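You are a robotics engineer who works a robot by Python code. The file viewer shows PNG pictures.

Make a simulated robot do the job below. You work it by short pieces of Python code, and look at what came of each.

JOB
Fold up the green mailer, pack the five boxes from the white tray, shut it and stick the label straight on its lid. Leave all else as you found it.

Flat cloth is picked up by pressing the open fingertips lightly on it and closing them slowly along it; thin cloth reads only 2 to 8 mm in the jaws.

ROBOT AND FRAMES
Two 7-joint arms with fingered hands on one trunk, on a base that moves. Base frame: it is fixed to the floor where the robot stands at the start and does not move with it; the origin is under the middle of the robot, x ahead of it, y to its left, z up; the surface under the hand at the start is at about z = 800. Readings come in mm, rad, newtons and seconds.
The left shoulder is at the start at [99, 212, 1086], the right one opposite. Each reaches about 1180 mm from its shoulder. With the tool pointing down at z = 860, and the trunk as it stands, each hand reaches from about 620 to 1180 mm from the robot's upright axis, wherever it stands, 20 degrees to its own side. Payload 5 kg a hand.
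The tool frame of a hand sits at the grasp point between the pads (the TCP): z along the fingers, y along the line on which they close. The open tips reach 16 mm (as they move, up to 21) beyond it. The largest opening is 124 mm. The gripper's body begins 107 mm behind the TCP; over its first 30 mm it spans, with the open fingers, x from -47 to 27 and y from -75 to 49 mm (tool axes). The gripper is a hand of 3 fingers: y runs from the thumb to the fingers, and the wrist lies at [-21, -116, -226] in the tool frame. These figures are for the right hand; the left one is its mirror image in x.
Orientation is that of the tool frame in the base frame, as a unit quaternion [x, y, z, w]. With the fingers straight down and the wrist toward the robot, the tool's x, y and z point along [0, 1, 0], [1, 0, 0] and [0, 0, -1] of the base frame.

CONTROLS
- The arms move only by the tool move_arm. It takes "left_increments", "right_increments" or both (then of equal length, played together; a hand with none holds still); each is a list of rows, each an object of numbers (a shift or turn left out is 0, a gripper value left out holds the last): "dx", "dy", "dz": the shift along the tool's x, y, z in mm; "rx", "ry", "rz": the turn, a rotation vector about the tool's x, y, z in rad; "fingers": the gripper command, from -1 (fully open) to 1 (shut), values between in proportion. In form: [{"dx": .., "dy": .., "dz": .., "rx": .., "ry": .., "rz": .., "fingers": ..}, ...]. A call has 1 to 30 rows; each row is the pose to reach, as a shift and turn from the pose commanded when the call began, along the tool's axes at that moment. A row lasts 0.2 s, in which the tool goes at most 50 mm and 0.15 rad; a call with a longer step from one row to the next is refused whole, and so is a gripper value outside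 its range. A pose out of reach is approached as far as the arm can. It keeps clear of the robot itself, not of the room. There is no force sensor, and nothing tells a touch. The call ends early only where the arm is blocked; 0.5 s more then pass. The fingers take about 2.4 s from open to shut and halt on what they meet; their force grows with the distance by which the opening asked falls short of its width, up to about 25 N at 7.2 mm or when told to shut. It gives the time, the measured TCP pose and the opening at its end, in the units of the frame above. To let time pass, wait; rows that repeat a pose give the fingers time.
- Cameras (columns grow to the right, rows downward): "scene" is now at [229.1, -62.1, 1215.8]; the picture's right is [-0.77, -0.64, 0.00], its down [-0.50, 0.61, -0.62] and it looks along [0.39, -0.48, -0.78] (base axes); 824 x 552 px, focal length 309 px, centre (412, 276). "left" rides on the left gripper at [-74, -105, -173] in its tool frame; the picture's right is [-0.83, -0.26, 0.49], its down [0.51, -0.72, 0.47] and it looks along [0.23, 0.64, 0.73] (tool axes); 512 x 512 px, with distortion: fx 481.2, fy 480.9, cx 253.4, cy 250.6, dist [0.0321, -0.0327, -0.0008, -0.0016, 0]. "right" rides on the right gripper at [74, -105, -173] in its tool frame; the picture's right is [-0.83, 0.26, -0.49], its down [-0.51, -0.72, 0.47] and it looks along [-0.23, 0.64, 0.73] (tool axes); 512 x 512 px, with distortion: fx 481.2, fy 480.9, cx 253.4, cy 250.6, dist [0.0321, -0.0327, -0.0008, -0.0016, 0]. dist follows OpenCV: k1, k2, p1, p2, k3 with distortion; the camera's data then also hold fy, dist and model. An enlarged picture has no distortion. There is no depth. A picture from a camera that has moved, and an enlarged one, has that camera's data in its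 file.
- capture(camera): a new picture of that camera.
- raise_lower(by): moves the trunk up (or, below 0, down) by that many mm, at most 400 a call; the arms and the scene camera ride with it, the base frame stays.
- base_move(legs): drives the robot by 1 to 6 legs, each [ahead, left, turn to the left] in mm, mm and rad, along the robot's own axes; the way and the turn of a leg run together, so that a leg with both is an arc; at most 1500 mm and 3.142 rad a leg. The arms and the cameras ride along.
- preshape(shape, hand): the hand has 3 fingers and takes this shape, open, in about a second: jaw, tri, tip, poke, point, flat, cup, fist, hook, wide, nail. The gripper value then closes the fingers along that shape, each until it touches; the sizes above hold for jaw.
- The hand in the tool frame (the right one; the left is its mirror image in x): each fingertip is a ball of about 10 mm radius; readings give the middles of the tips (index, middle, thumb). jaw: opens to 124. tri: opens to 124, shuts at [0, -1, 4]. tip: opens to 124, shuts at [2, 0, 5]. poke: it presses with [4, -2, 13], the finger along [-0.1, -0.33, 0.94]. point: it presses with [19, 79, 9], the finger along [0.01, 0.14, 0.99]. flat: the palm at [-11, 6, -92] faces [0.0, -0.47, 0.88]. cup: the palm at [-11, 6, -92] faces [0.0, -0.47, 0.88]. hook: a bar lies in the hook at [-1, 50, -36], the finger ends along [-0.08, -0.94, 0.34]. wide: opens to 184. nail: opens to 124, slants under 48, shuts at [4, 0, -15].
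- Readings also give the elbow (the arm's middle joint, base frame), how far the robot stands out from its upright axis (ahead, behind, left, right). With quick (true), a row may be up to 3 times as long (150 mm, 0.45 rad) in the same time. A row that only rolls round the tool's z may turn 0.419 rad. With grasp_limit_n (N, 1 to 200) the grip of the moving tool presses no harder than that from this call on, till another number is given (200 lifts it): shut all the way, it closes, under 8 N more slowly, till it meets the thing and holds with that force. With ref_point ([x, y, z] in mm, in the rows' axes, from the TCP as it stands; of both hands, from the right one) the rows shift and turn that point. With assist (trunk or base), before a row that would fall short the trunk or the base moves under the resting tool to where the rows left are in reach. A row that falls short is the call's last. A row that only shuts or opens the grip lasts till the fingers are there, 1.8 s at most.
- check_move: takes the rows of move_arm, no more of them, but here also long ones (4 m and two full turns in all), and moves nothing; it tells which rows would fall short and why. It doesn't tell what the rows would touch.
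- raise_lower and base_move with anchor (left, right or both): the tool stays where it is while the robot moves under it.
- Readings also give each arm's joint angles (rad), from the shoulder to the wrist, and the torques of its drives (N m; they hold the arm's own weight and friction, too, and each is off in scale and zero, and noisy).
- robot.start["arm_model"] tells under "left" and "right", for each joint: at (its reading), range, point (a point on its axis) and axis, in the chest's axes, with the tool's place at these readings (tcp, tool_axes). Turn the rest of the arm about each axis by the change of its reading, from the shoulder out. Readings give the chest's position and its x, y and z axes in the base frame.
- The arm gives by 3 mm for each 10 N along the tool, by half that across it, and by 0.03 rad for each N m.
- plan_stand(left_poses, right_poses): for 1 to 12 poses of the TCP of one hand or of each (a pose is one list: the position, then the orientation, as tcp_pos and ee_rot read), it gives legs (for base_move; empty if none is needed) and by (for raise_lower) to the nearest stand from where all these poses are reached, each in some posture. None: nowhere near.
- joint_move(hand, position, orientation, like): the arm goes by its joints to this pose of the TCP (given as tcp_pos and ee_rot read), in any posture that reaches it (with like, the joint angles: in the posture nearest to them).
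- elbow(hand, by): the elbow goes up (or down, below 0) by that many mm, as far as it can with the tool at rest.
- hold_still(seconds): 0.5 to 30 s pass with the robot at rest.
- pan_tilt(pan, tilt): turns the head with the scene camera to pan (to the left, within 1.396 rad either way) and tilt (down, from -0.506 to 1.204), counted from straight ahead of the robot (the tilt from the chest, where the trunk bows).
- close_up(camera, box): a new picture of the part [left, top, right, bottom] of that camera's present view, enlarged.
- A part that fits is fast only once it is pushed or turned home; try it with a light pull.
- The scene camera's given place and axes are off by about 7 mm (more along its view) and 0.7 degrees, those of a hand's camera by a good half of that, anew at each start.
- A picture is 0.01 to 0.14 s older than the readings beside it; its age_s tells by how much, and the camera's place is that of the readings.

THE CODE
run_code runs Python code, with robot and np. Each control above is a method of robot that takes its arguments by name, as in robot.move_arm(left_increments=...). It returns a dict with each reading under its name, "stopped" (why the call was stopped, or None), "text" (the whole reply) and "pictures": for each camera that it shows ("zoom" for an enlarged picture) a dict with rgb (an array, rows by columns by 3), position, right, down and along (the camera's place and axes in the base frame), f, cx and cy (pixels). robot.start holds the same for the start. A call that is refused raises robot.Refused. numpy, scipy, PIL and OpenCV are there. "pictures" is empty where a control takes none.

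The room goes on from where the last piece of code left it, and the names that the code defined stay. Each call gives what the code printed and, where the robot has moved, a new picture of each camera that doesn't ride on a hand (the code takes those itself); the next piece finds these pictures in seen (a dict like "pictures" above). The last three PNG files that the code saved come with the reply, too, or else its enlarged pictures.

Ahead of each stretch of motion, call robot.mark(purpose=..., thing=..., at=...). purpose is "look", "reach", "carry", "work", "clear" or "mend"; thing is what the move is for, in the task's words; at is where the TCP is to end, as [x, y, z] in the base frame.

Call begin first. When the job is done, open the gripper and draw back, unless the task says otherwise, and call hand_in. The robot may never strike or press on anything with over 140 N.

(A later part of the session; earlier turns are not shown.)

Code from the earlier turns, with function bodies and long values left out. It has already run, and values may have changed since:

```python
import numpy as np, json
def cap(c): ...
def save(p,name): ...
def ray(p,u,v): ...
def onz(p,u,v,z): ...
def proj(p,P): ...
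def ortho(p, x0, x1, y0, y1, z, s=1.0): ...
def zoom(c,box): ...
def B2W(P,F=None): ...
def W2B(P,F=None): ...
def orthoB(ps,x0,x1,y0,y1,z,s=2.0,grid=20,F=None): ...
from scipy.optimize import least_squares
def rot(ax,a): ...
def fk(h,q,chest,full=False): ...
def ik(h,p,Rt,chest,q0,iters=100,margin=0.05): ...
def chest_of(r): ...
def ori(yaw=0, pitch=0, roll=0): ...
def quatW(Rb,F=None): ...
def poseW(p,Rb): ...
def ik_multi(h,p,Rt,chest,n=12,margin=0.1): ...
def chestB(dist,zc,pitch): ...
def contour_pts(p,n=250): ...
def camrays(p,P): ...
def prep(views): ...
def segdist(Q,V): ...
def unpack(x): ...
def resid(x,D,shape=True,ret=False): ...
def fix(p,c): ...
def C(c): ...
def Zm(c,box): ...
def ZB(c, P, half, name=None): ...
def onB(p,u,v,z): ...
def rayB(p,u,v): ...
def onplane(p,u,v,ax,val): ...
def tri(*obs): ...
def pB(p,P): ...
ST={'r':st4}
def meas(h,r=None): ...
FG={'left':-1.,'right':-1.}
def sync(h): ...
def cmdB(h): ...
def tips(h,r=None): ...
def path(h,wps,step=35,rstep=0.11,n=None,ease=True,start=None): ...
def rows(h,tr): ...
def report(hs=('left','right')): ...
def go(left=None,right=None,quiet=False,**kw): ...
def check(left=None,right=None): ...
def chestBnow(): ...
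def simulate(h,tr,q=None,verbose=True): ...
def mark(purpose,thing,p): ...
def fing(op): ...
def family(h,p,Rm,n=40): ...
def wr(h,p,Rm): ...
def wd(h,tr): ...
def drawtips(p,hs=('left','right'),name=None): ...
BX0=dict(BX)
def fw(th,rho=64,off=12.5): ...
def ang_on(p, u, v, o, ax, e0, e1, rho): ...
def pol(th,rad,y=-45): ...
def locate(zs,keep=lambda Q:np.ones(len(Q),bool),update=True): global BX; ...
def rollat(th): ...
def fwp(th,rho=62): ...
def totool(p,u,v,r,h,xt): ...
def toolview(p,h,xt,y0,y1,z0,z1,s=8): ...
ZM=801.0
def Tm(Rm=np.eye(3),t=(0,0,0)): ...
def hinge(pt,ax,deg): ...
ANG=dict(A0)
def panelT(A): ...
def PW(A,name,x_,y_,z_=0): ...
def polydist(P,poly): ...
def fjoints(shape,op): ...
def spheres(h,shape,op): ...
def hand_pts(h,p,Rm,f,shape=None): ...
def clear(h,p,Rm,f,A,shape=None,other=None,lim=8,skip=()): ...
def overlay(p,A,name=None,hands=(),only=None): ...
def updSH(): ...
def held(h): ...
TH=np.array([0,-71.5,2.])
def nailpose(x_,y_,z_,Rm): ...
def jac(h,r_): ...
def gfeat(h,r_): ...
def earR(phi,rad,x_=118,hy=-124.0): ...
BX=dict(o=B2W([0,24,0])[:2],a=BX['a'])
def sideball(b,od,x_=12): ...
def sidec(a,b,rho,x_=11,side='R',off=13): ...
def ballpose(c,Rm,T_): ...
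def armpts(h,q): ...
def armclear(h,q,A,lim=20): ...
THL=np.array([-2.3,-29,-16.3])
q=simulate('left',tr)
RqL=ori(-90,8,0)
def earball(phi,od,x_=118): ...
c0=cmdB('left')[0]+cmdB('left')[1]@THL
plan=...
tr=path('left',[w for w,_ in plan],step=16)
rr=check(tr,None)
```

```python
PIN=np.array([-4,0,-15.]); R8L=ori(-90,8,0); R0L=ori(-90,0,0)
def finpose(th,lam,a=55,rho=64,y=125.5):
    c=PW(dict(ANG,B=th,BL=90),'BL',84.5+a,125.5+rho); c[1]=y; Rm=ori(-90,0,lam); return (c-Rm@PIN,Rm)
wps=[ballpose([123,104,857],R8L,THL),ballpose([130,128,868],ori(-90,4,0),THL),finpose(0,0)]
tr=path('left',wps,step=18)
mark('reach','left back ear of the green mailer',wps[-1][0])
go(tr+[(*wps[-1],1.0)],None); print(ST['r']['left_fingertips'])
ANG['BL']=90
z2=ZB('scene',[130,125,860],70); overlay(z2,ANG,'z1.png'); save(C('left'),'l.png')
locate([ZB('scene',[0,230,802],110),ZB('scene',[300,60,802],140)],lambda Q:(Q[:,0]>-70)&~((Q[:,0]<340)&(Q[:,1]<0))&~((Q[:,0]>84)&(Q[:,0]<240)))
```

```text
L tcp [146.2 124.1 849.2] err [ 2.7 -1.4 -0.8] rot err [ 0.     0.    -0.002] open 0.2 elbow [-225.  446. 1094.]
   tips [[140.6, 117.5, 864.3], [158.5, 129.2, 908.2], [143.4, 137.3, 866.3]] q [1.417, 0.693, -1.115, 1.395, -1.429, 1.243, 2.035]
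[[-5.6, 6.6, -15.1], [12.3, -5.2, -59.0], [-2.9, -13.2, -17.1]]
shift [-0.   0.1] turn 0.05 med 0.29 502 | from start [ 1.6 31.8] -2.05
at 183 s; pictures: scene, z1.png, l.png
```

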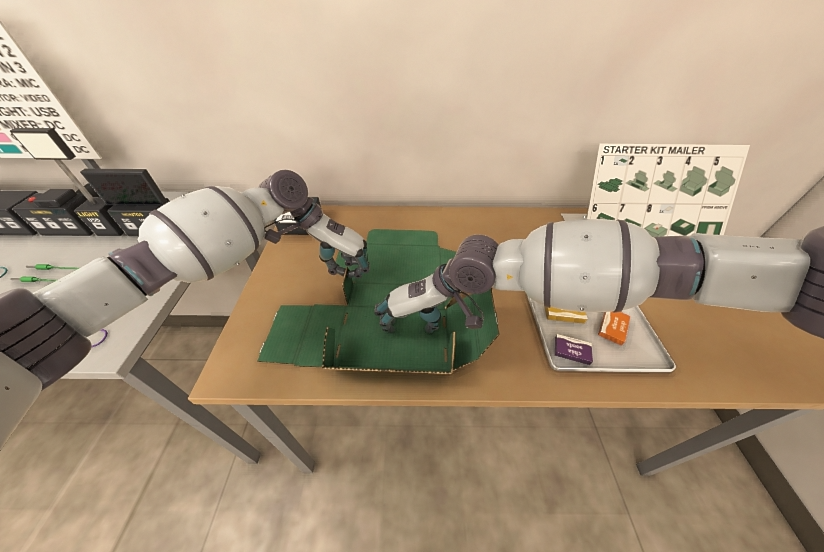

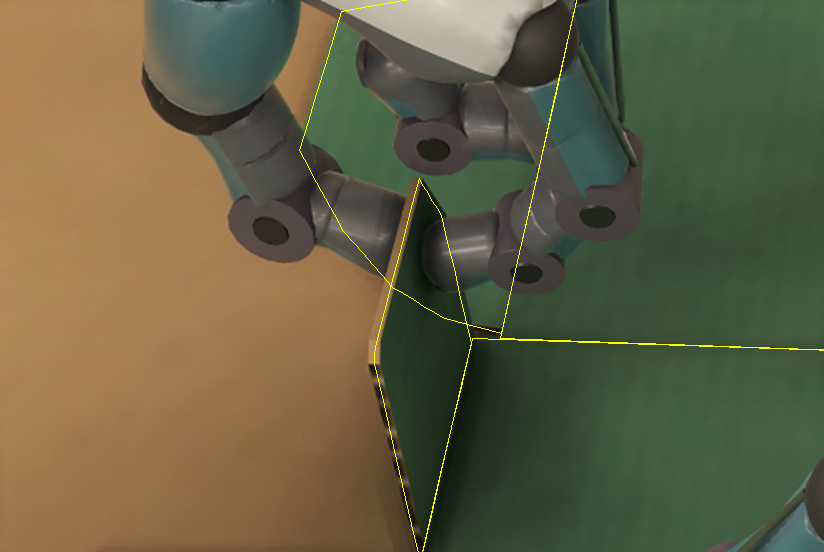

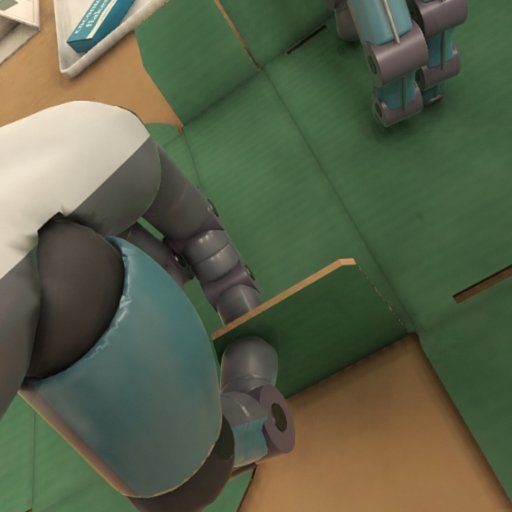

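```python
err=np.array([2.4,-1.0,-0.5])
wps=[]
for th,lam in [(10,3),(25,12),(40,22),(55,32),(70,42),(82,50),(91,55)]:
    p_,Rm=finpose(th,lam,a=57.3,rho=64.2,y=124.5); wps.append((p_-err,Rm))
    print(th,p_.round(0),clear('left',p_,Rm,1,dict(ANG,B=th),other=held('right'),skip=('i2','t2')),clear('right',*held('right'),dict(ANG,B=th),skip=('i2','t2','m2')),armclear('right',ST['r']['right_joint angles'],dict(ANG,B=th)))
tr=path('left',wps,step=13,rstep=0.1)
rr=check(tr,None); q=simulate('left',tr); print(armclear('left',q,dict(ANG,B=90)))
if 'every row' in rr['text']:
    mark('work','back wall of the green mailer',wps[-1][0])
    go(tr,None); print(ST['r']['left_joint torques'])
    ANG['B']=90
    overlay(ZB('scene',[40,0,900],230),ANG,'z1.png'); save(C('left'),'l.png'); save(C('right'),'r.png')
```

```text
10 [135. 124. 859.] {'m1-BL': 4, 'm2-BL': 5} {} {}
25 [116. 124. 870.] {'m1-BL': 5, 'm2-BL': 6} {} {}
40 [ 96. 124. 875.] {'m1-BL': 5, 'm2-BL': 7} {} {}
55 [ 76. 124. 874.] {'m1-BL': 5, 'm2-BL': 7} {} {}
70 [ 57. 124. 868.] {'m1-BL': 6, 'm2-BL': 7} {} {}
82 [ 43. 124. 860.] {'m1-BL': 5, 'm2-BL': 7} {} {}
91 [ 34. 124. 852.] {'palm-FL': 4, 'm1-BL': 5, 'm2-BL': 7} {} {}
check 12 every row is in reach
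left fingertips at the last pose, as now bent (base frame): [[515.0, -203.0, 855.0], [494.0, -184.0, 897.0], [522.0, -187.0, 859.0]]
left sim worst 0.0001 q [ 0.86  1.08 -0.96  2.14 -2.55  0.4   2.38] elbow [-436.  566. 1066.] wrist [-141.  241.  999.]
{}
L tcp [ 30.5 123.7 861.4] err [-1.  -1.8  9.1] rot err [-0.003 -0.003  0.002] open 0.2 elbow [-434.  568. 1066.]
   tips [[13.2, 119.1, 865.1], [-21.5, 126.6, 912.4], [16.2, 137.9, 870.1]] q [0.853, 1.075, -0.941, 2.15, -2.525, 0.417, 2.365]
[11.78, 18.54, 6.15, 5.89, 0.37, 1.12, 0.22]
at 186 s; pictures: scene, z1.png, l.png, r.png
```

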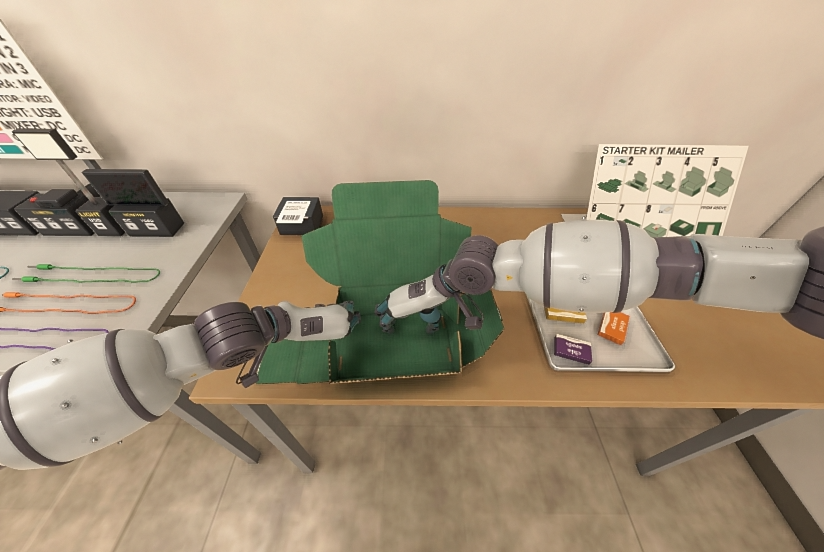

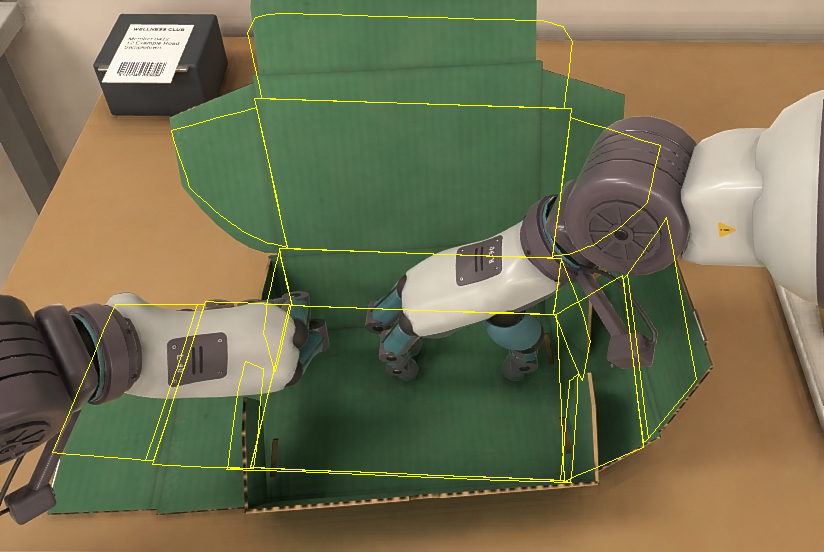

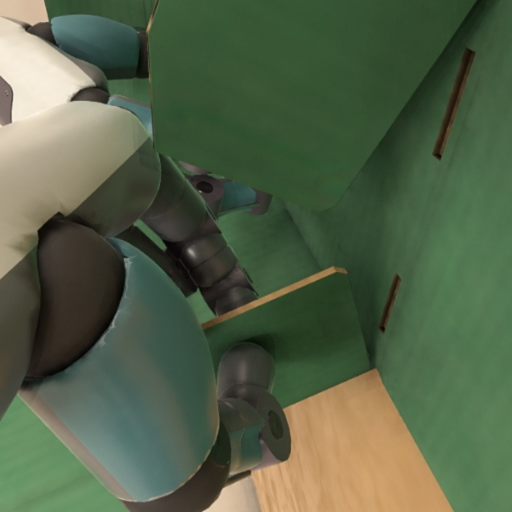

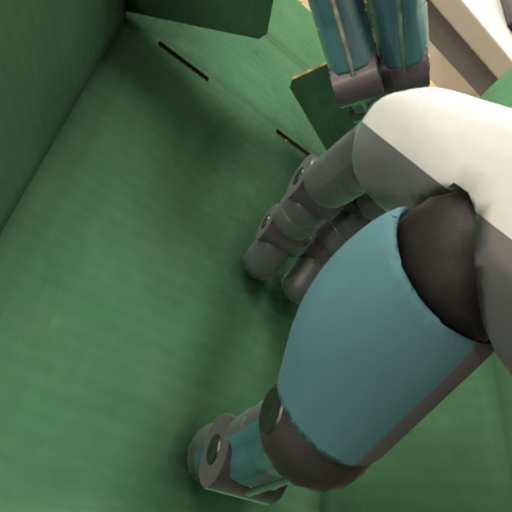

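```python
report()
za=ZB('scene',[30,-150,850],90,'z1.png'); zb=ZB('scene',[-20,150,850],130,'z2.png'); zc=ZB('scene',[0,0,900],260,'z3.png')
print(ST['r']['left_joint torques'],ST['r']['right_joint torques'])
```

```text
L tcp [ 30.5 123.7 861.4] err [-1.  -1.8  9.1] rot err [-0.003 -0.003  0.002] open 0.2 elbow [-434.  568. 1066.]
   tips [[13.2, 119.1, 865.1], [-21.5, 126.6, 912.4], [16.2, 137.9, 870.1]] q [0.853, 1.075, -0.941, 2.15, -2.525, 0.417, 2.365]
R tcp [ 15.5 -37.3 819. ] err [0.4 0.4 6.5] rot err [-0.013 -0.004 -0.003] open 72.5 elbow [-153. -547. 1185.]
   tips [[9.1, 7.2, 813.2], [32.9, 7.4, 817.1], [14.1, -84.6, 814.7]] q [1.73, 0.724, -1.794, 1.888, -1.772, 0.602, 2.752]
[11.78, 18.54, 6.15, 5.89, 0.37, 1.12, 0.22] [31.37, 3.69, 10.14, 3.35, -0.53, -0.58, -0.14]
at 186 s; pictures: z1.png, z2.png, z3.png
```

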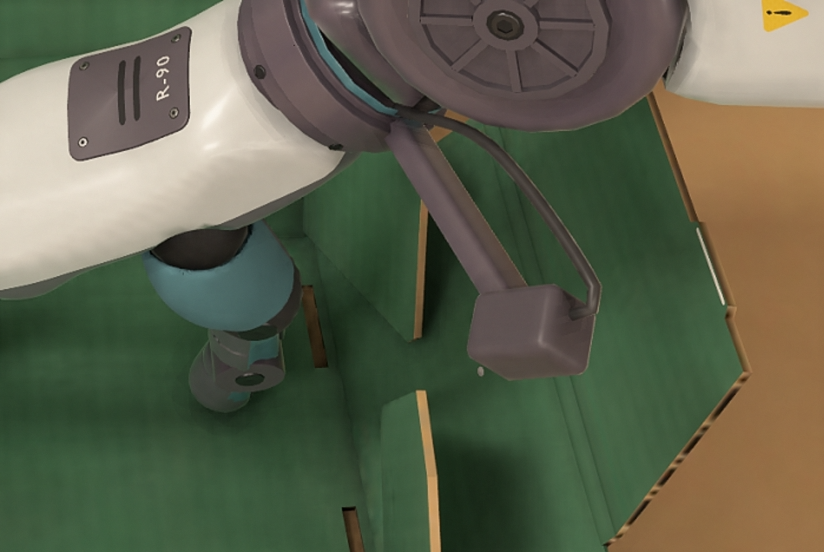

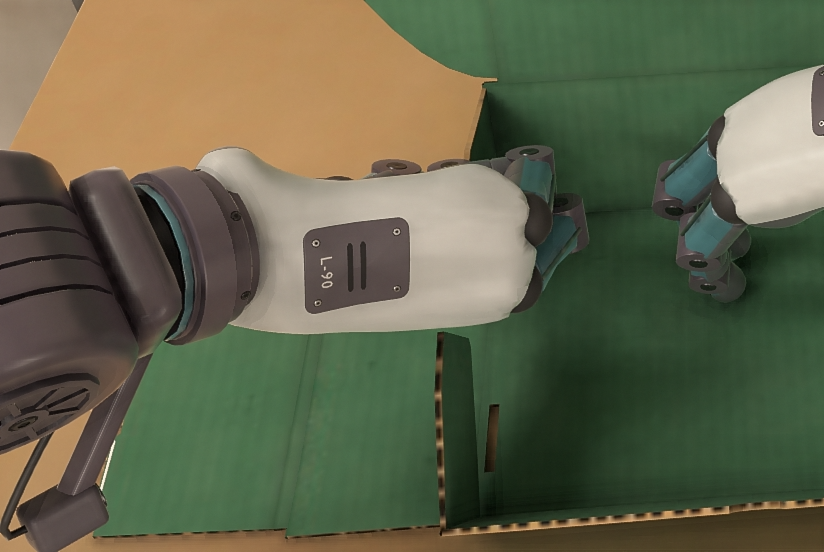

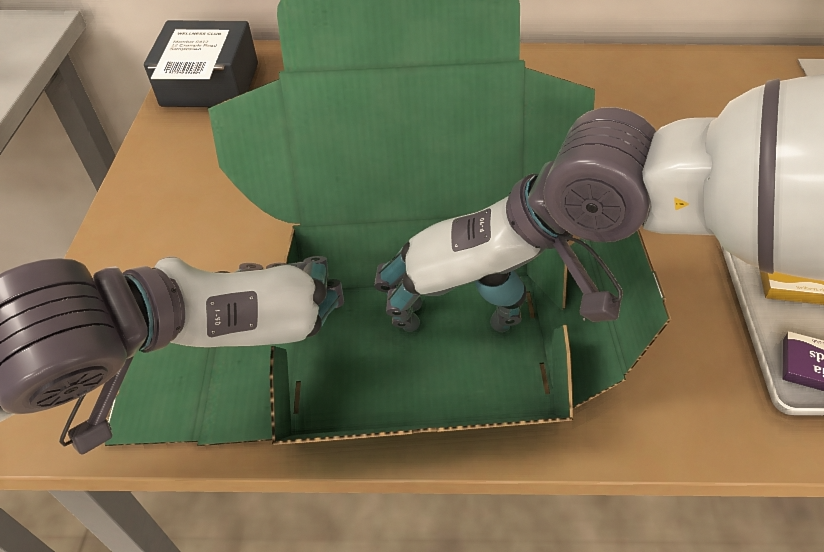

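```python
def fitbox(obs,free,pose=True,update=True,A=None,verbose=True):
    global BX
    A=dict(A or ANG); F0=dict(BX)
    def un(x_):
        F=dict(o=F0['o']+x_[:2],a=F0['a']+x_[2]/200) if pose else F0
        return F,dict(A,**dict(zip(free,x_[3:])))
    def res(x_):
        F,A_=un(x_); T=panelT(A_); out=[]
        for p,k,xy,uv in obs:
            W=B2W((T[k]@np.array([xy[0],xy[1],xy[2] if len(xy)>2 else 0,1.]))[:3],F); sc=((W-p['position'])@p['along'])/p['f']
            out+=list((proj(p,W)[0]-uv)*sc)
        return np.r_[out,x_[:3]*1e-3,(x_[3:]-np.array([A[k] for k in free]))*1e-3]
    s=least_squares(res,np.r_[0,0,0,[A[k] for k in free]],loss='soft_l1',f_scale=1.5); F,A_=un(s.x)
    if verbose: print('pose',W2B(np.r_[F['o'],0])[:2].round(1),round(float(np.degrees(F['a']-F0['a'])),2),'from start',W2B(np.r_[F['o'],0],BX0)[:2].round(1),round(float(np.degrees(F['a']-BX0['a'])),2),{k:round(float(A_[k]),1) for k in free},'res',np.linalg.norm(res(s.x)[:2*len(obs)].reshape(-1,2),axis=1).round(1))
    if update: BX=F; ANG.update(A_)
    return F,A_
obs=[(zc,'IL',(-78.3,295.4),(106,444)),(zc,'SL',(-85.3,209.5),(198,444)),(zc,'F',(-164.5,125),(275,440)),(zc,'F',(-164.5,-125),(572,419)),
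(zc,'B',(166,125.5),(293,225)),(zc,'lid',(332.5,117.8),(281,71)),(zc,'lid',(332.5,-117.8),(525,60)),(zc,'WL',(299,189),(209,108)),(zc,'WR',(299,-189),(595,89)),
(zc,'IR',(-78.3,-295.4),(668,322)),(zc,'SR',(-85.3,-209.5),(625,381)),(za,'BR',(88,-204),(418,340)),(za,'FR',(-147,-205),(421,391)),(zb,'FL',(-147,205),(442,333)),
(zb,'base',(-60.5,122),(490,472)),(zb,'base',(-26,122),(494,404)),(za,'base',(27.5,-122),(321,367)),(za,'base',(62,-122),(308,286))]
fitbox(obs,['F','B','lid','SR','IR','BR','FR','FL'])
report()
print(clear('left',*meas('left'),1,ANG,skip=('i2','t2')))
print('BR corner',PW(ANG,'BR',88,-204).round(1),'rel SR',(np.linalg.inv(panelT(ANG)['SR'])@np.r_[PW(ANG,'BR',88,-204),1]).round(1))
overlay(zc,ANG,'z1.png'); overlay(C('left'),ANG,'l.png',only=('FL','BL','B','base')); overlay(C('right'),ANG,'r.png',only=('FL','BL','B','base'))
```

```text
pose [-15.3  -4.5] 7.2 from start [-13.9  27.8] 5.16 {'F': 61.8, 'B': 68.5, 'lid': 2.5, 'SR': 47.5, 'IR': 28.5, 'BR': 72.4, 'FR': 85.4, 'FL': 87.4} res [1.2 0.7 2.2 0.6 0.7 2.2 1.1 0.7 0.8 1.4 0.7 0.2 0.  1.  0.9 0.7 1.4 1.1]
L tcp [ 61.5 121.5 861.4] err [-1.2 -1.6  9.1] rot err [-0.004 -0.003  0.002] open 0.2 elbow [-343.  620. 1066.]
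   tips [[43.8, 119.1, 865.1], [10.3, 130.8, 912.4], [49.1, 137.3, 870.1]] q [0.853, 1.075, -0.941, 2.15, -2.525, 0.417, 2.365]
R tcp [ 26.5 -36.4 819. ] err [0.5 0.3 6.5] rot err [-0.014 -0.003 -0.003] open 72.5 elbow [-205. -521. 1185.]
   tips [[25.7, 8.6, 813.2], [49.3, 5.7, 817.1], [19.1, -83.1, 814.7]] q [1.73, 0.724, -1.794, 1.888, -1.772, 0.602, 2.752]
{'m1-BL': -5, 'm2-BL': -4}
BR corner [  16.2 -149.2  831.7] rel SR [  16.2 -165.1    5.4    1. ]
at 186 s; pictures: z1.png, l.png, r.png
```

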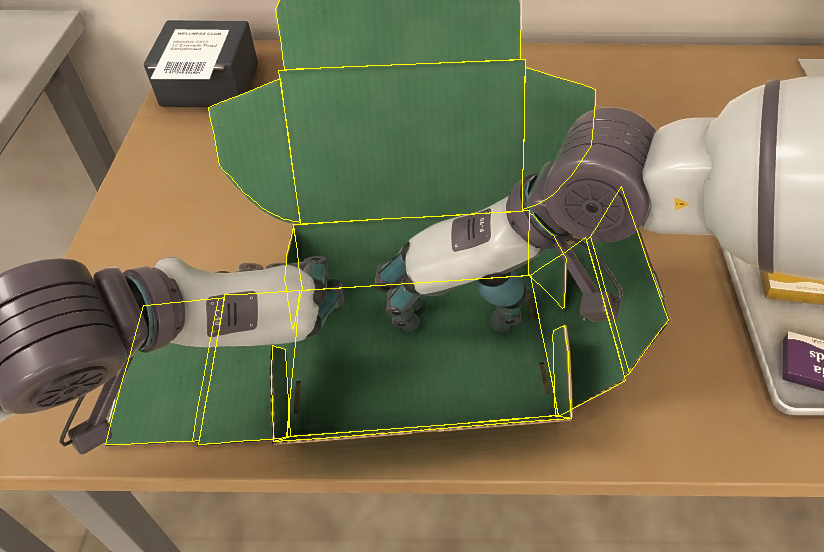

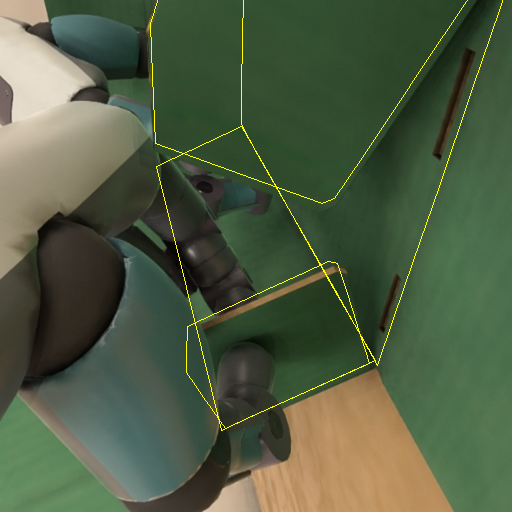

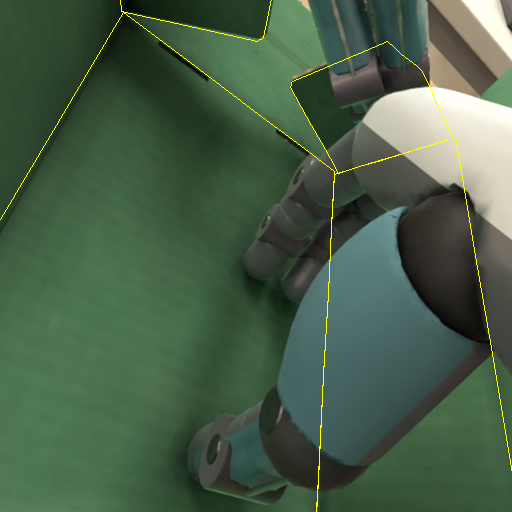

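```python
updSH()
pinch=tips('left')[[0,2]].mean(0); print(pinch)
pc,Rc=cmdB('left'); pin_t=meas('left')[1].T@(pinch-meas('left')[0]); print(pin_t, pc+Rc@pin_t)
d=pinch-[84.5,0,ZM]; rad=np.hypot(d[0],d[2]); a0=np.degrees(np.arctan2(d[2],d[0]))-ANG['B']; print(rad,a0)
wps=[]
for th,lam,pre,yw in [(75,52,6.5,-95),(83,48,5.5,-92),(89,44,4.5,-90),(95,42,4,-90)]:
    t=np.radians(th+a0); c=np.array([84.5+(rad-pre)*np.cos(t),126.5,ZM+(rad-pre)*np.sin(t)])-[2,0,0]; Rm=ori(yw,0,lam); wps.append((c-Rm@pin_t,Rm))
    print(th,c.round(0),clear('left',*wps[-1],1,dict(ANG,B=min(th,91)),other=held('right'),skip=('i2','t2')),clear('right',*held('right'),dict(ANG,B=min(th,91)),skip=('i2','t2','m2')))
tr=path('left',wps,step=7,rstep=0.06)
pR,RRc=cmdB('right'); trR=[(pR-[0,0,2],RRc,FG['right']),(pR-[0,0,4],RRc,FG['right'])]
rr=check(tr,trR)
if 'every row' in rr['text']:
    mark('work','back wall of the green mailer',wps[-1][0])
    go(tr,trR); print(ST['r']['left_joint torques'])
    ANG['B']=90; ANG['BR']=88
    zc=ZB('scene',[0,0,900],260); overlay(zc,ANG,'z1.png'); save(C('left'),'l.png'); za=ZB('scene',[30,-150,850],90,'z2.png')
```

```text
[ 46.44395293 128.19906171 867.55805638]
[ -3.95  -4.8  -16.5 ] [ 47.6917069  129.84608554 858.5721507 ]
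76.66966536618577 51.23924533237616
75 [ 41. 126. 858.] {'palm-FL': 6, 'm1-BL': -6, 'm2-BL': -5} {}
83 [ 33. 126. 852.] {'palm-FL': 7, 'm1-BL': -5, 'm2-BL': -4} {}
89 [ 27. 126. 847.] {'m1-BL': -5, 'm2-BL': -4} {}
95 [ 22. 126. 841.] {'palm-FL': 6, 'm1-BL': -5, 'm2-BL': -5} {}
check 7 every row is in reach
left fingertips at the last pose, as now bent (base frame): [[490.0, -199.0, 839.0], [470.0, -186.0, 892.0], [498.0, -182.0, 843.0]]
right fingertips at the last pose, as now bent (base frame): [[468.0, -304.0, 804.0], [489.0, -313.0, 807.0], [438.0, -392.0, 804.0]]
L tcp [ 39.2 121.  840.5] err [ 3.1 -0.7  8.7] rot err [-0.001 -0.009  0.002] open 0.2 elbow [-337.  605. 1044.]
   tips [[24.3, 115.6, 847.4], [-0.4, 123.7, 901.6], [27.6, 134.6, 852.8]] q [0.841, 1.026, -0.904, 2.176, -2.477, 0.642, 2.51]
R tcp [ 26.6 -36.2 818.8] err [ 0.5  0.4 10.3] rot err [-0.014 -0.001 -0.006] open 71.9 elbow [-205. -521. 1185.]
   tips [[25.8, 8.7, 813.0], [49.5, 5.8, 816.8], [18.7, -83.4, 814.3]] q [1.726, 0.724, -1.792, 1.887, -1.772, 0.602, 2.752]
[9.17, 17.7, 2.97, 7.74, 1.44, 1.26, 0.63]
at 188 s; pictures: scene, z1.png, l.png, z2.png
```

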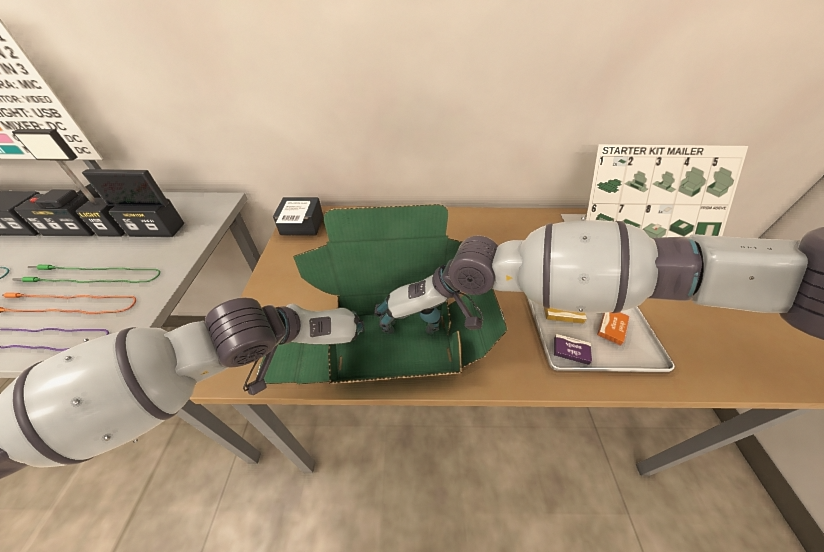

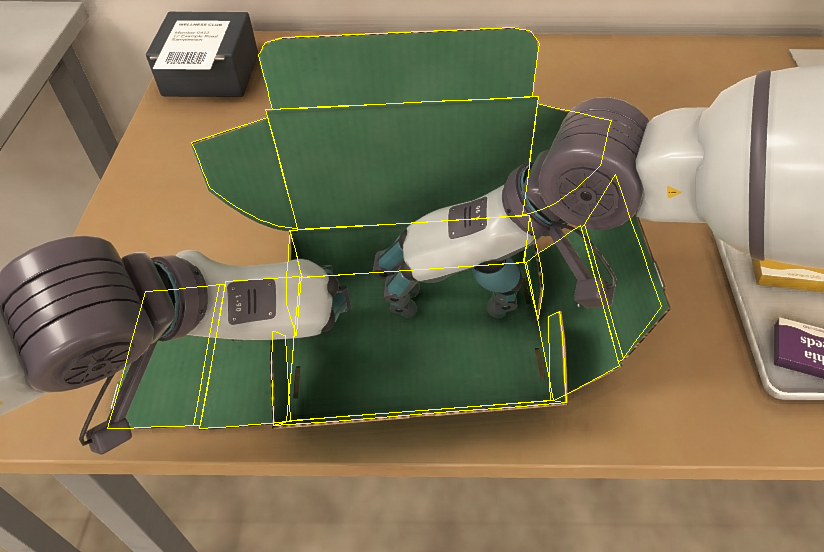

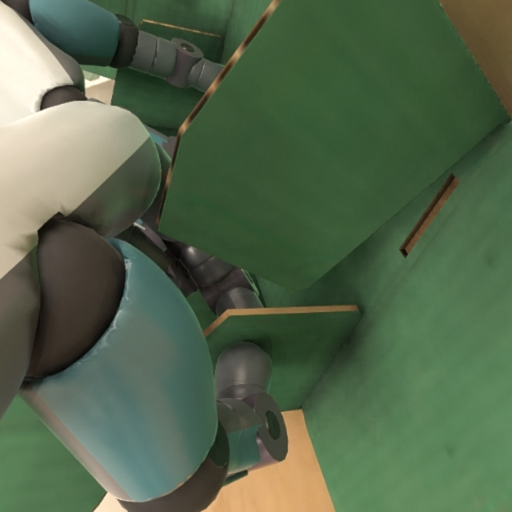

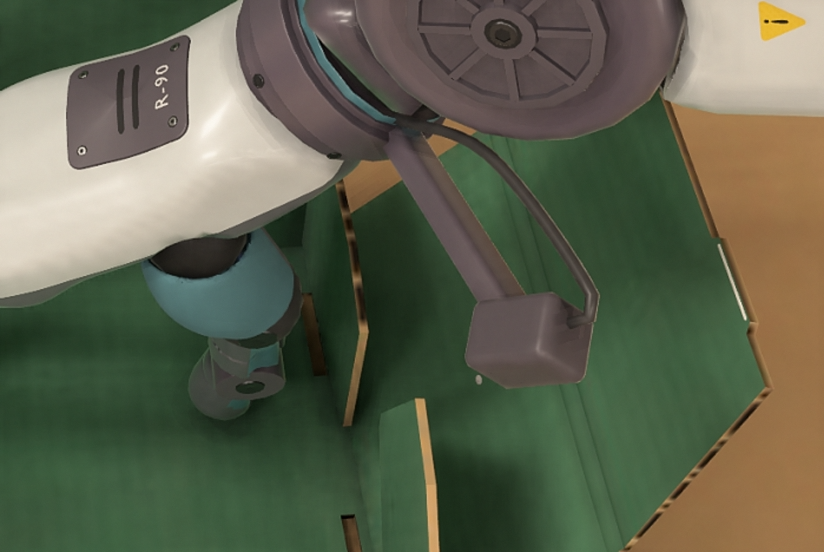

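```python
ANG.update(SR=46,IR=28,BR=87,B=90.5,lid=0.5)
JP=np.array([0,0,4.5])
def frontpin(th,roll,a=50,rho=46,y=-128,pit=-6):
    c=PW(dict(ANG,F=th,FR=90),'FR',-84.5-a,-125-rho); c[1]=y; Rm=ori(90,pit,roll); return (c-Rm@JP,Rm)
g=frontpin(62,-26)
pre=(g[0]-g[1]@[0,0,48],g[1])
tr=path('right',[([15,-45,880],ori(89,0,-12),fing(60)),([-40,-95,925],ori(90,-5,-22),fing(44)),(*pre,fing(40)),(*g,fing(36))],step=24)
q=np.array(ST['r']['right_joint angles'])
for w in tr:
    q=simulate('right',[w],q,False); print(w[0].round(0),clear('right',*w,ANG,other=(*meas('left'),1)),armclear('right',q,ANG),q.round(2))
tr2=path('right',[frontpin(t,r_) for t,r_ in ((72,-17),(82,-8),(92,0))],start=(*g,1.),step=8,rstep=0.08)
for w,t in zip(tr2,np.linspace(64,90,len(tr2))):
    q=simulate('right',[w],q,False); print(w[0].round(0),clear('right',*w,dict(ANG,F=t,FR=90),other=(*meas('left'),1),skip=('i2','t2','m2')),armclear('right',q,ANG),q.round(2))
check(None,tr+tr2)
print(clear('left',*meas('left'),1,dict(ANG,F=90),skip=('i2','t2')))
```

```text
[ 26. -37. 822.] {'i2-base': 4, 'm2-base': 8, 't2-base': 6, 'i2-table': 7, 'i0-hand': 7, 'i1-hand': 7} {} [ 1.73  0.73 -1.79  1.89 -1.74  0.6   2.7 ]
[ 23. -39. 847.] {} {} [ 1.76  0.74 -1.78  1.92 -1.71  0.62  2.67]
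[ 19. -42. 868.] {} {} [ 1.79  0.76 -1.78  1.95 -1.69  0.65  2.63]
[ 13. -47. 885.] {} {} [ 1.82  0.78 -1.78  1.99 -1.7   0.67  2.62]
[  2. -58. 901.] {} {} [ 1.85  0.82 -1.78  2.06 -1.78  0.68  2.67]
[-14. -73. 915.] {} {} [ 1.87  0.87 -1.79  2.14 -1.85  0.7   2.71]
[-32. -89. 924.] {} {} [ 1.88  0.92 -1.79  2.21 -1.93  0.72  2.75]
[ -51. -102.  924.] {} {} [ 1.87  0.97 -1.8   2.28 -2.01  0.73  2.78]
[ -76. -115.  921.] {} {} [ 1.85  1.02 -1.81  2.35 -2.1   0.73  2.81]
[ -90. -123.  914.] {} {} [ 1.82  1.06 -1.82  2.38 -2.18  0.73  2.83]
[ -87. -126.  900.] {} {} [ 1.8   1.06 -1.83  2.36 -2.2   0.71  2.82]
[ -77. -127.  880.] {} {} [ 1.78  1.04 -1.84  2.32 -2.22  0.68  2.81]
[ -69. -128.  871.] {} {} [ 1.77  1.03 -1.85  2.3  -2.22  0.67  2.8 ]
[ -66. -128.  870.] {} {} [ 1.79  1.01 -1.86  2.27 -2.15  0.67  2.77]
[ -60. -128.  868.] {} {} [ 1.83  0.99 -1.87  2.22 -1.99  0.67  2.71]
[ -54. -128.  866.] {} {} [ 1.86  0.96 -1.88  2.17 -1.84  0.69  2.64]
[ -49. -128.  863.] {} {} [ 1.87  0.93 -1.89  2.11 -1.7   0.71  2.57]
[ -43. -128.  859.] {} {} [ 1.87  0.9  -1.88  2.05 -1.57  0.75  2.51]
[ -39. -128.  856.] {} {} [ 1.87  0.87 -1.87  1.99 -1.48  0.78  2.46]
[ -37. -128.  854.] {} {} [ 1.86  0.86 -1.87  1.97 -1.44  0.8   2.45]
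check 20 every row is in reach
right fingertips at the last pose, as now bent (base frame): [[377.0, -376.0, 844.0], [399.0, -382.0, 844.0], [361.0, -467.0, 856.0]]
{'m1-BL': -3, 'm2-BL': -1}
at 188 s; pictures: scene
```

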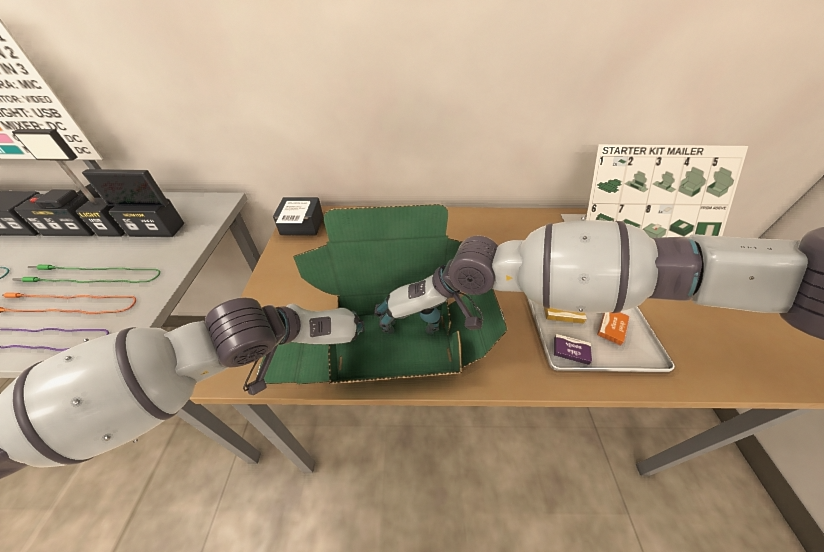

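```python
mark('reach','right front ear of the green mailer',g[0])
go(None,tr+[(*g,1.0)])
ok=ST['r']['right_opening']<8
print(ST['r']['time_s'])
if ok:
    mark('work','front wall of the green mailer',tr2[-1][0])
    go(None,tr2); print(ST['r']['time_s'])
    ANG.update(F=90,FR=90)
    zc=ZB('scene',[0,0,880],220); overlay(zc,ANG,'z1.png'); save(C('left'),'l.png'); save(C('right'),'r.png')
```

```text
R tcp [ -67.1 -127.6  870.6] err [ 2.3 -0.  -0.2] rot err [ 0.001 -0.003  0.002] open 1.3 elbow [-315. -610. 1216.]
   tips [[-71.7, -121.8, 860.7], [-52.3, -121.8, 873.5], [-65.5, -140.0, 869.9]] q [1.768, 1.031, -1.834, 2.3, -2.224, 0.672, 2.794]
192.5
R tcp [ -35.8 -126.4  856.1] err [1.  1.1 2.3] rot err [ 0.006 -0.004 -0.001] open 0.0 elbow [-247. -568. 1229.]
   tips [[-47.5, -120.5, 848.6], [-19.6, -121.9, 853.7], [-36.2, -138.4, 854.7]] q [1.833, 0.873, -1.829, 1.977, -1.454, 0.815, 2.454]
194.4
at 194 s; pictures: scene, z1.png, l.png, r.png
```

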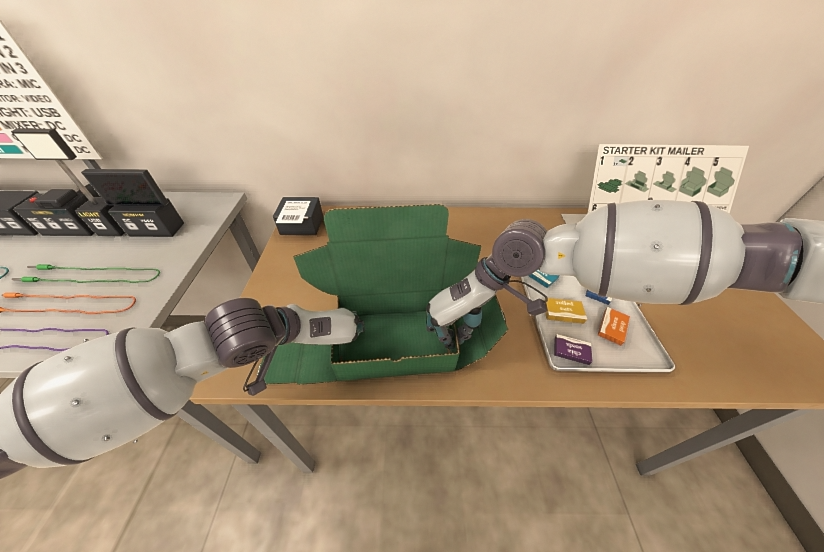

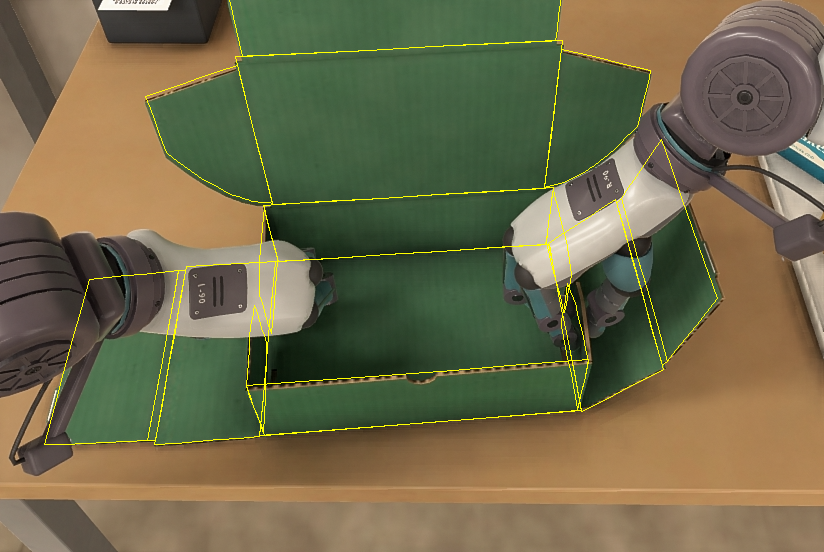

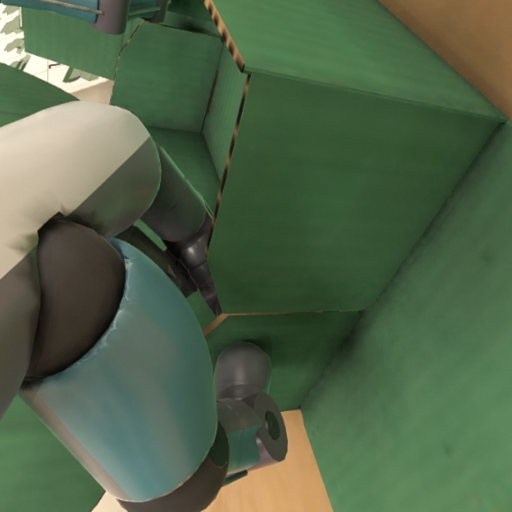

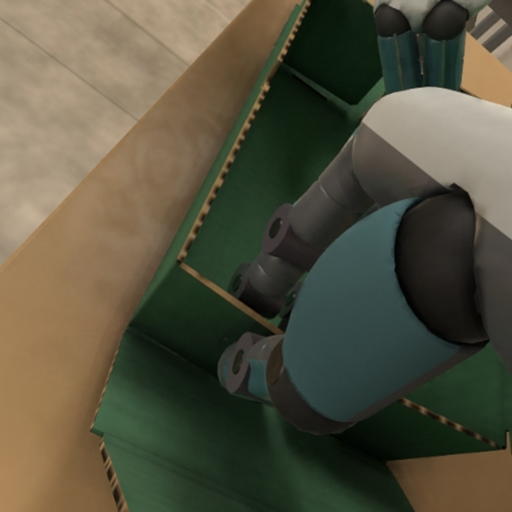

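```python
mark('work','front wall of the green mailer',cmdB('right')[0])
print(ST['r']['right_joint torques'],ST['r']['left_joint torques'])
r=robot.hold_still(seconds=12); ST['r']=r; report(); print(r['right_joint torques'],r['left_joint torques'])
```

```text
[31.49, 4.25, 11.09, 3.5, -0.12, 0.67, -0.15] [11.77, 19.4, 4.42, 6.51, 1.06, 1.41, 0.4]
L tcp [ 37.9 120.2 840.3] err [ 1.9 -1.5  8.5] rot err [-0.005 -0.006 -0.001] open 0.2 elbow [-343.  605. 1048.]
   tips [[23.1, 115.0, 847.2], [-1.4, 123.4, 901.6], [26.4, 133.9, 852.6]] q [0.84, 1.026, -0.904, 2.178, -2.475, 0.644, 2.51]
R tcp [ -37.  -126.   856.4] err [-0.2  1.6  2.6] rot err [ 0.006 -0.002 -0.001] open 0.0 elbow [-247. -568. 1229.]
   tips [[-44.5, -120.2, 850.3], [-22.0, -122.6, 853.0], [-36.3, -138.0, 854.7]] q [1.833, 0.873, -1.829, 1.977, -1.454, 0.817, 2.454]
[33.05, 5.09, 11.83, 2.53, -0.48, 0.21, -0.16] [10.96, 18.03, 4.44, 5.7, 0.79, 1.4, 0.21]
at 206 s; pictures: scene
```

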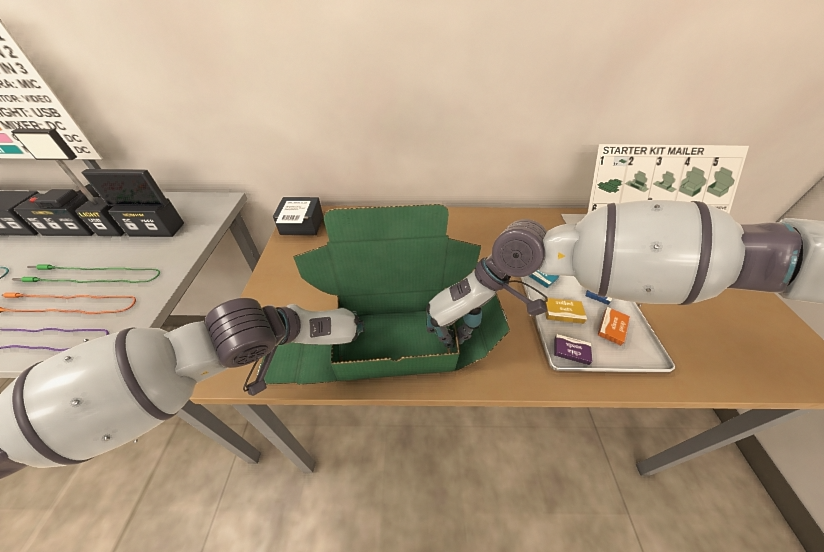

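```python
pR,RRc=cmdB('right')
tr=[(pR,RRc,fing(30))]+path('right',[(pR+[-4,0,45],ori(90,-4,-3),fing(36)),([-30,-140,975],ori(90,4,-3),fing(50))],start=(pR,RRc,fing(30)),step=26)
mark('clear','right front ear of the green mailer',tr[-1][0])
go(None,tr)
zc=ZB('scene',[0,0,880],220); overlay(zc,dict(ANG,F=71),'z1.png'); pl_=C('left'); overlay(pl_,dict(ANG,F=71),'l.png',only=('F','FL')); pr_=C('right'); save(pr_,'r.png')
```

```text
R tcp [ -30.3 -141.   975. ] err [-0.3 -1.   0. ] rot err [ 0.001 -0.001 -0.001] open 48.3 elbow [-300. -605. 1260.]
   tips [[-39.4, -106.7, 971.7], [-15.8, -107.0, 973.5], [-28.6, -176.6, 968.8]] q [1.899, 1.014, -1.693, 2.049, -1.213, 0.843, 2.302]
at 210 s; pictures: scene, z1.png, l.png, r.png
```

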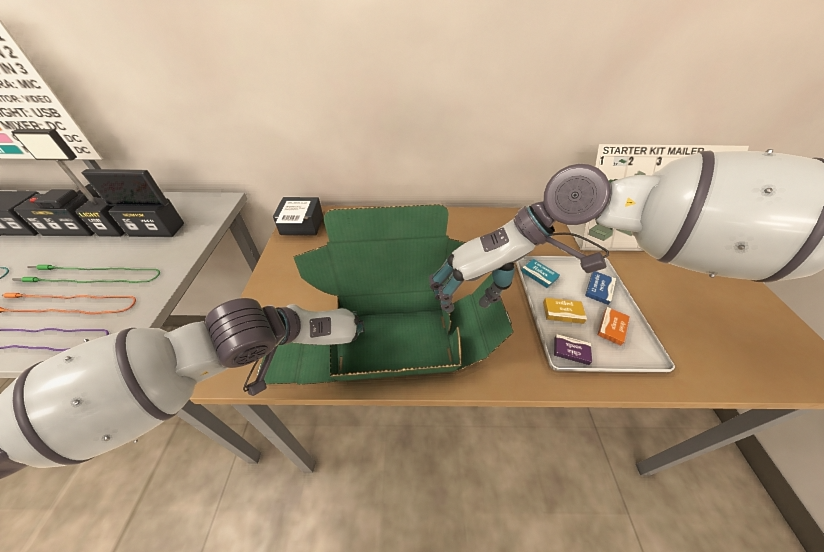

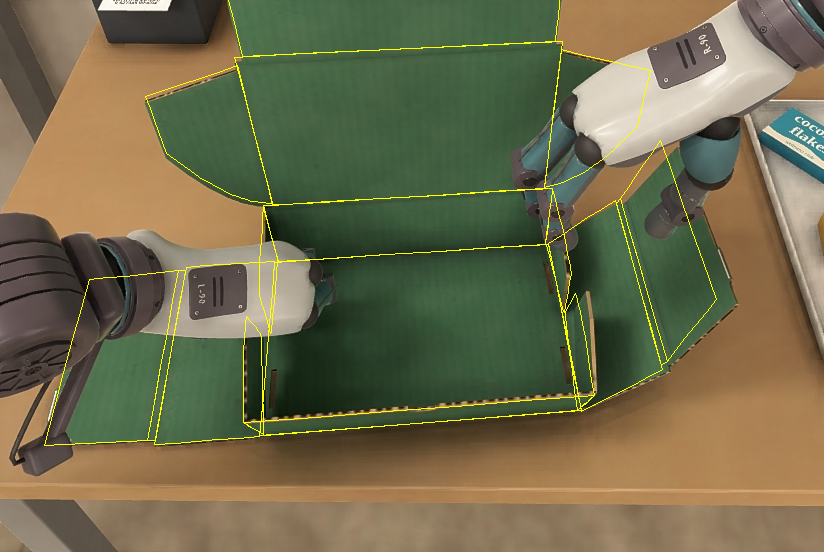

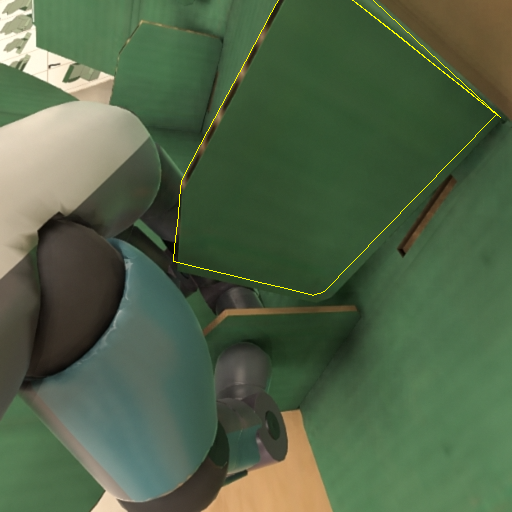

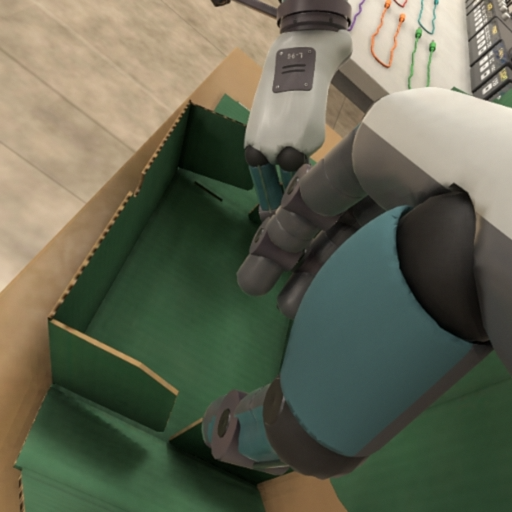

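```python
obs=[(zc,'IL',(-78.3,295.4),(46,444)),(zc,'SL',(-85.3,209.5),(155,444)),(zc,'F',(-164.5,125),(245,422)),(zc,'F',(-164.5,-125),(595,394)),
(zc,'B',(166,125.5),(264,206)),(zc,'lid',(332.5,117.8),(236,60)),(zc,'lid',(332.5,-117.8),(561,43)),(zc,'WL',(299,189),(146,99)),
(zc,'IR',(-78.3,-295.4),(736,303)),(zc,'SR',(-85.3,-209.5),(667,372)),(zc,'FR',(-147,-205),(589,293)),(zc,'base',(-84.5,-127),(580,410))]
fitbox(obs,['F','B','lid','SR','IR','FR'])
report()
save(ZB('scene',[40,-140,860],70),'z1.png')
def rollpose(a,b,rho,pit=None,op=None,tz=None,x_=-15,side='R',squeeze=0):
    s=-1 if side=='R' else 1
    c=sidec(a,b,rho,x_,side,12); F2=np.array([s*c[1],c[2]])
    if tz is not None:
        T2=np.array([140.5,ZM+tz]); d=F2-T2; op=np.linalg.norm(d)-20; pit=np.degrees(np.arctan2(d[1],-d[0]))
    Rm=ori(-s*90,pit,0); p_=np.array([x_,c[1],c[2]])-Rm@np.array([0,op/2+10,4.5])
    return (p_,Rm,fing(max(op-squeeze,0)))
plan=[(44,20,62,dict(pit=28,op=90)),(58,29,62,dict(pit=32,op=84)),(75,39,63,dict(pit=36,op=78)),(90,52,64,dict(pit=36,op=74)),(90,72,64,dict(pit=31,op=72)),(90,90,63,dict(tz=64)),(90,105,61,dict(tz=63)),(90,120,58,dict(tz=62)),(90,135,55,dict(tz=61)),(90,150,52,dict(tz=59)),(90,165,49,dict(tz=54)),(90,180,46,dict(tz=47))]
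q=np.array(ST['r']['right_joint angles'])
for a,b,rho,kw in plan:
    w=rollpose(a,b,rho,**kw); A=dict(ANG,SR=a,IR=b,F=71 if b<90 else 88,FR=90,BR=90); q=simulate('right',[w],q,False)
    print(a,b,w[0].round(0),round((1-w[2])*62),round(np.degrees(np.arcsin(w[1][2,1]))),clear('right',*w,A,other=(*meas('left'),1),lim=5),armclear('right',q,A),q.round(2))
```

```text
pose [ 0.7 -0.5] 0.03 from start [-13.2  27.4] 5.18 {'F': 71.0, 'B': 91.1, 'lid': 0.7, 'SR': 42.1, 'IR': 23.3, 'FR': 82.8} res [0.8 0.5 0.5 0.3 0.1 0.6 1.9 0.3 0.4 0.6 0.2 0.2]
L tcp [ 37.3 120.7 840.1] err [ 1.9 -1.5  8.3] rot err [-0.005 -0.006 -0.001] open 0.2 elbow [-342.  607. 1046.]
   tips [[22.5, 115.5, 847.0], [-2.0, 123.9, 901.4], [25.8, 134.4, 852.4]] q [0.84, 1.026, -0.904, 2.178, -2.475, 0.642, 2.51]
R tcp [ -31.  -140.4  975. ] err [-0.3 -1.   0. ] rot err [ 0.001 -0.001 -0.001] open 48.3 elbow [-301. -604. 1260.]
   tips [[-40.1, -106.1, 971.7], [-16.5, -106.5, 973.5], [-29.4, -176.1, 968.8]] q [1.899, 1.014, -1.693, 2.049, -1.213, 0.843, 2.302]
44 20 [ -15. -279.  891.] 90 28 {'i1-IR': -1, 'i2-IR': 0, 'm1-IR': -5, 'm2-IR': -5} {} [ 1.53  1.15 -1.52  1.66 -0.54  1.03  1.42]
58 29 [ -15. -235.  913.] 84 32 {'i2-IR': 1, 'm1-IR': 3, 'm2-IR': 0} {} [ 1.52  1.13 -1.5   1.71 -0.49  0.98  1.44]
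75 39 [ -15. -177.  923.] 78 36 {'i2-IR': 0, 'm2-IR': 0} {} [ 1.5   1.08 -1.49  1.76 -0.45  0.9   1.44]
90 52 [ -15. -123.  913.] 74 36 {'i2-IR': 0, 'm2-IR': 0} {} [ 1.5   1.01 -1.51  1.79 -0.48  0.81  1.47]
90 72 [ -15. -109.  899.] 72 31 {'i2-IR': 0, 'm2-IR': 0} {} [ 1.55  0.99 -1.57  1.82 -0.58  0.75  1.57]
90 90 [ -15. -102.  886.] 66 23 {'t2-FR': 5, 't2-SR': 1, 'i2-IR': 0, 'm2-IR': 0} {} [ 1.66  0.96 -1.69  1.85 -0.75  0.68  1.74]
90 105 [ -15. -102.  877.] 61 13 {'t2-FR': 4, 't2-SR': 1, 'i2-IR': 0, 'm2-IR': 0} {} [ 1.82  0.91 -1.85  1.89 -0.96  0.65  1.98]
90 120 [ -15. -104.  869.] 54 3 {'t2-FR': 4, 't2-SR': 1, 'i2-IR': 0, 'm2-IR': 0} {} [ 1.96  0.83 -1.99  1.91 -1.14  0.64  2.21]
90 135 [ -15. -107.  863.] 46 -7 {'t2-FR': 4, 't2-SR': 1, 'i2-IR': 0, 'm2-IR': 0} {} [ 2.06  0.74 -2.1   1.93 -1.3   0.67  2.43]
90 150 [ -15. -112.  857.] 37 -16 {'t2-FR': 4, 't2-SR': 1, 't2-sR': 5, 'i2-IR': 0, 'm2-IR': 0} {} [ 2.13  0.65 -2.18  1.93 -1.41  0.72  2.59]
90 165 [ -15. -118.  851.] 26 -21 {'t2-FR': 4, 't1-SR': 4, 't2-SR': 1, 't1-sR': 4, 'i2-IR': 0, 'm2-IR': 0} {} [ 2.15  0.6  -2.22  1.92 -1.46  0.75  2.67]
90 180 [ -15. -124.  846.] 13 -21 {'i2-FR': 3, 'm2-FR': 5, 't2-FR': 4, 'm2-BR': 4, 't1-SR': 5, 't2-SR': 1, 't1-sR': 5, 'i2-IR': 0, 'm2-IR': 0} {} [ 2.15  0.6  -2.23  1.92 -1.47  0.76  2.67]
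at 210 s; pictures: z1.png
```

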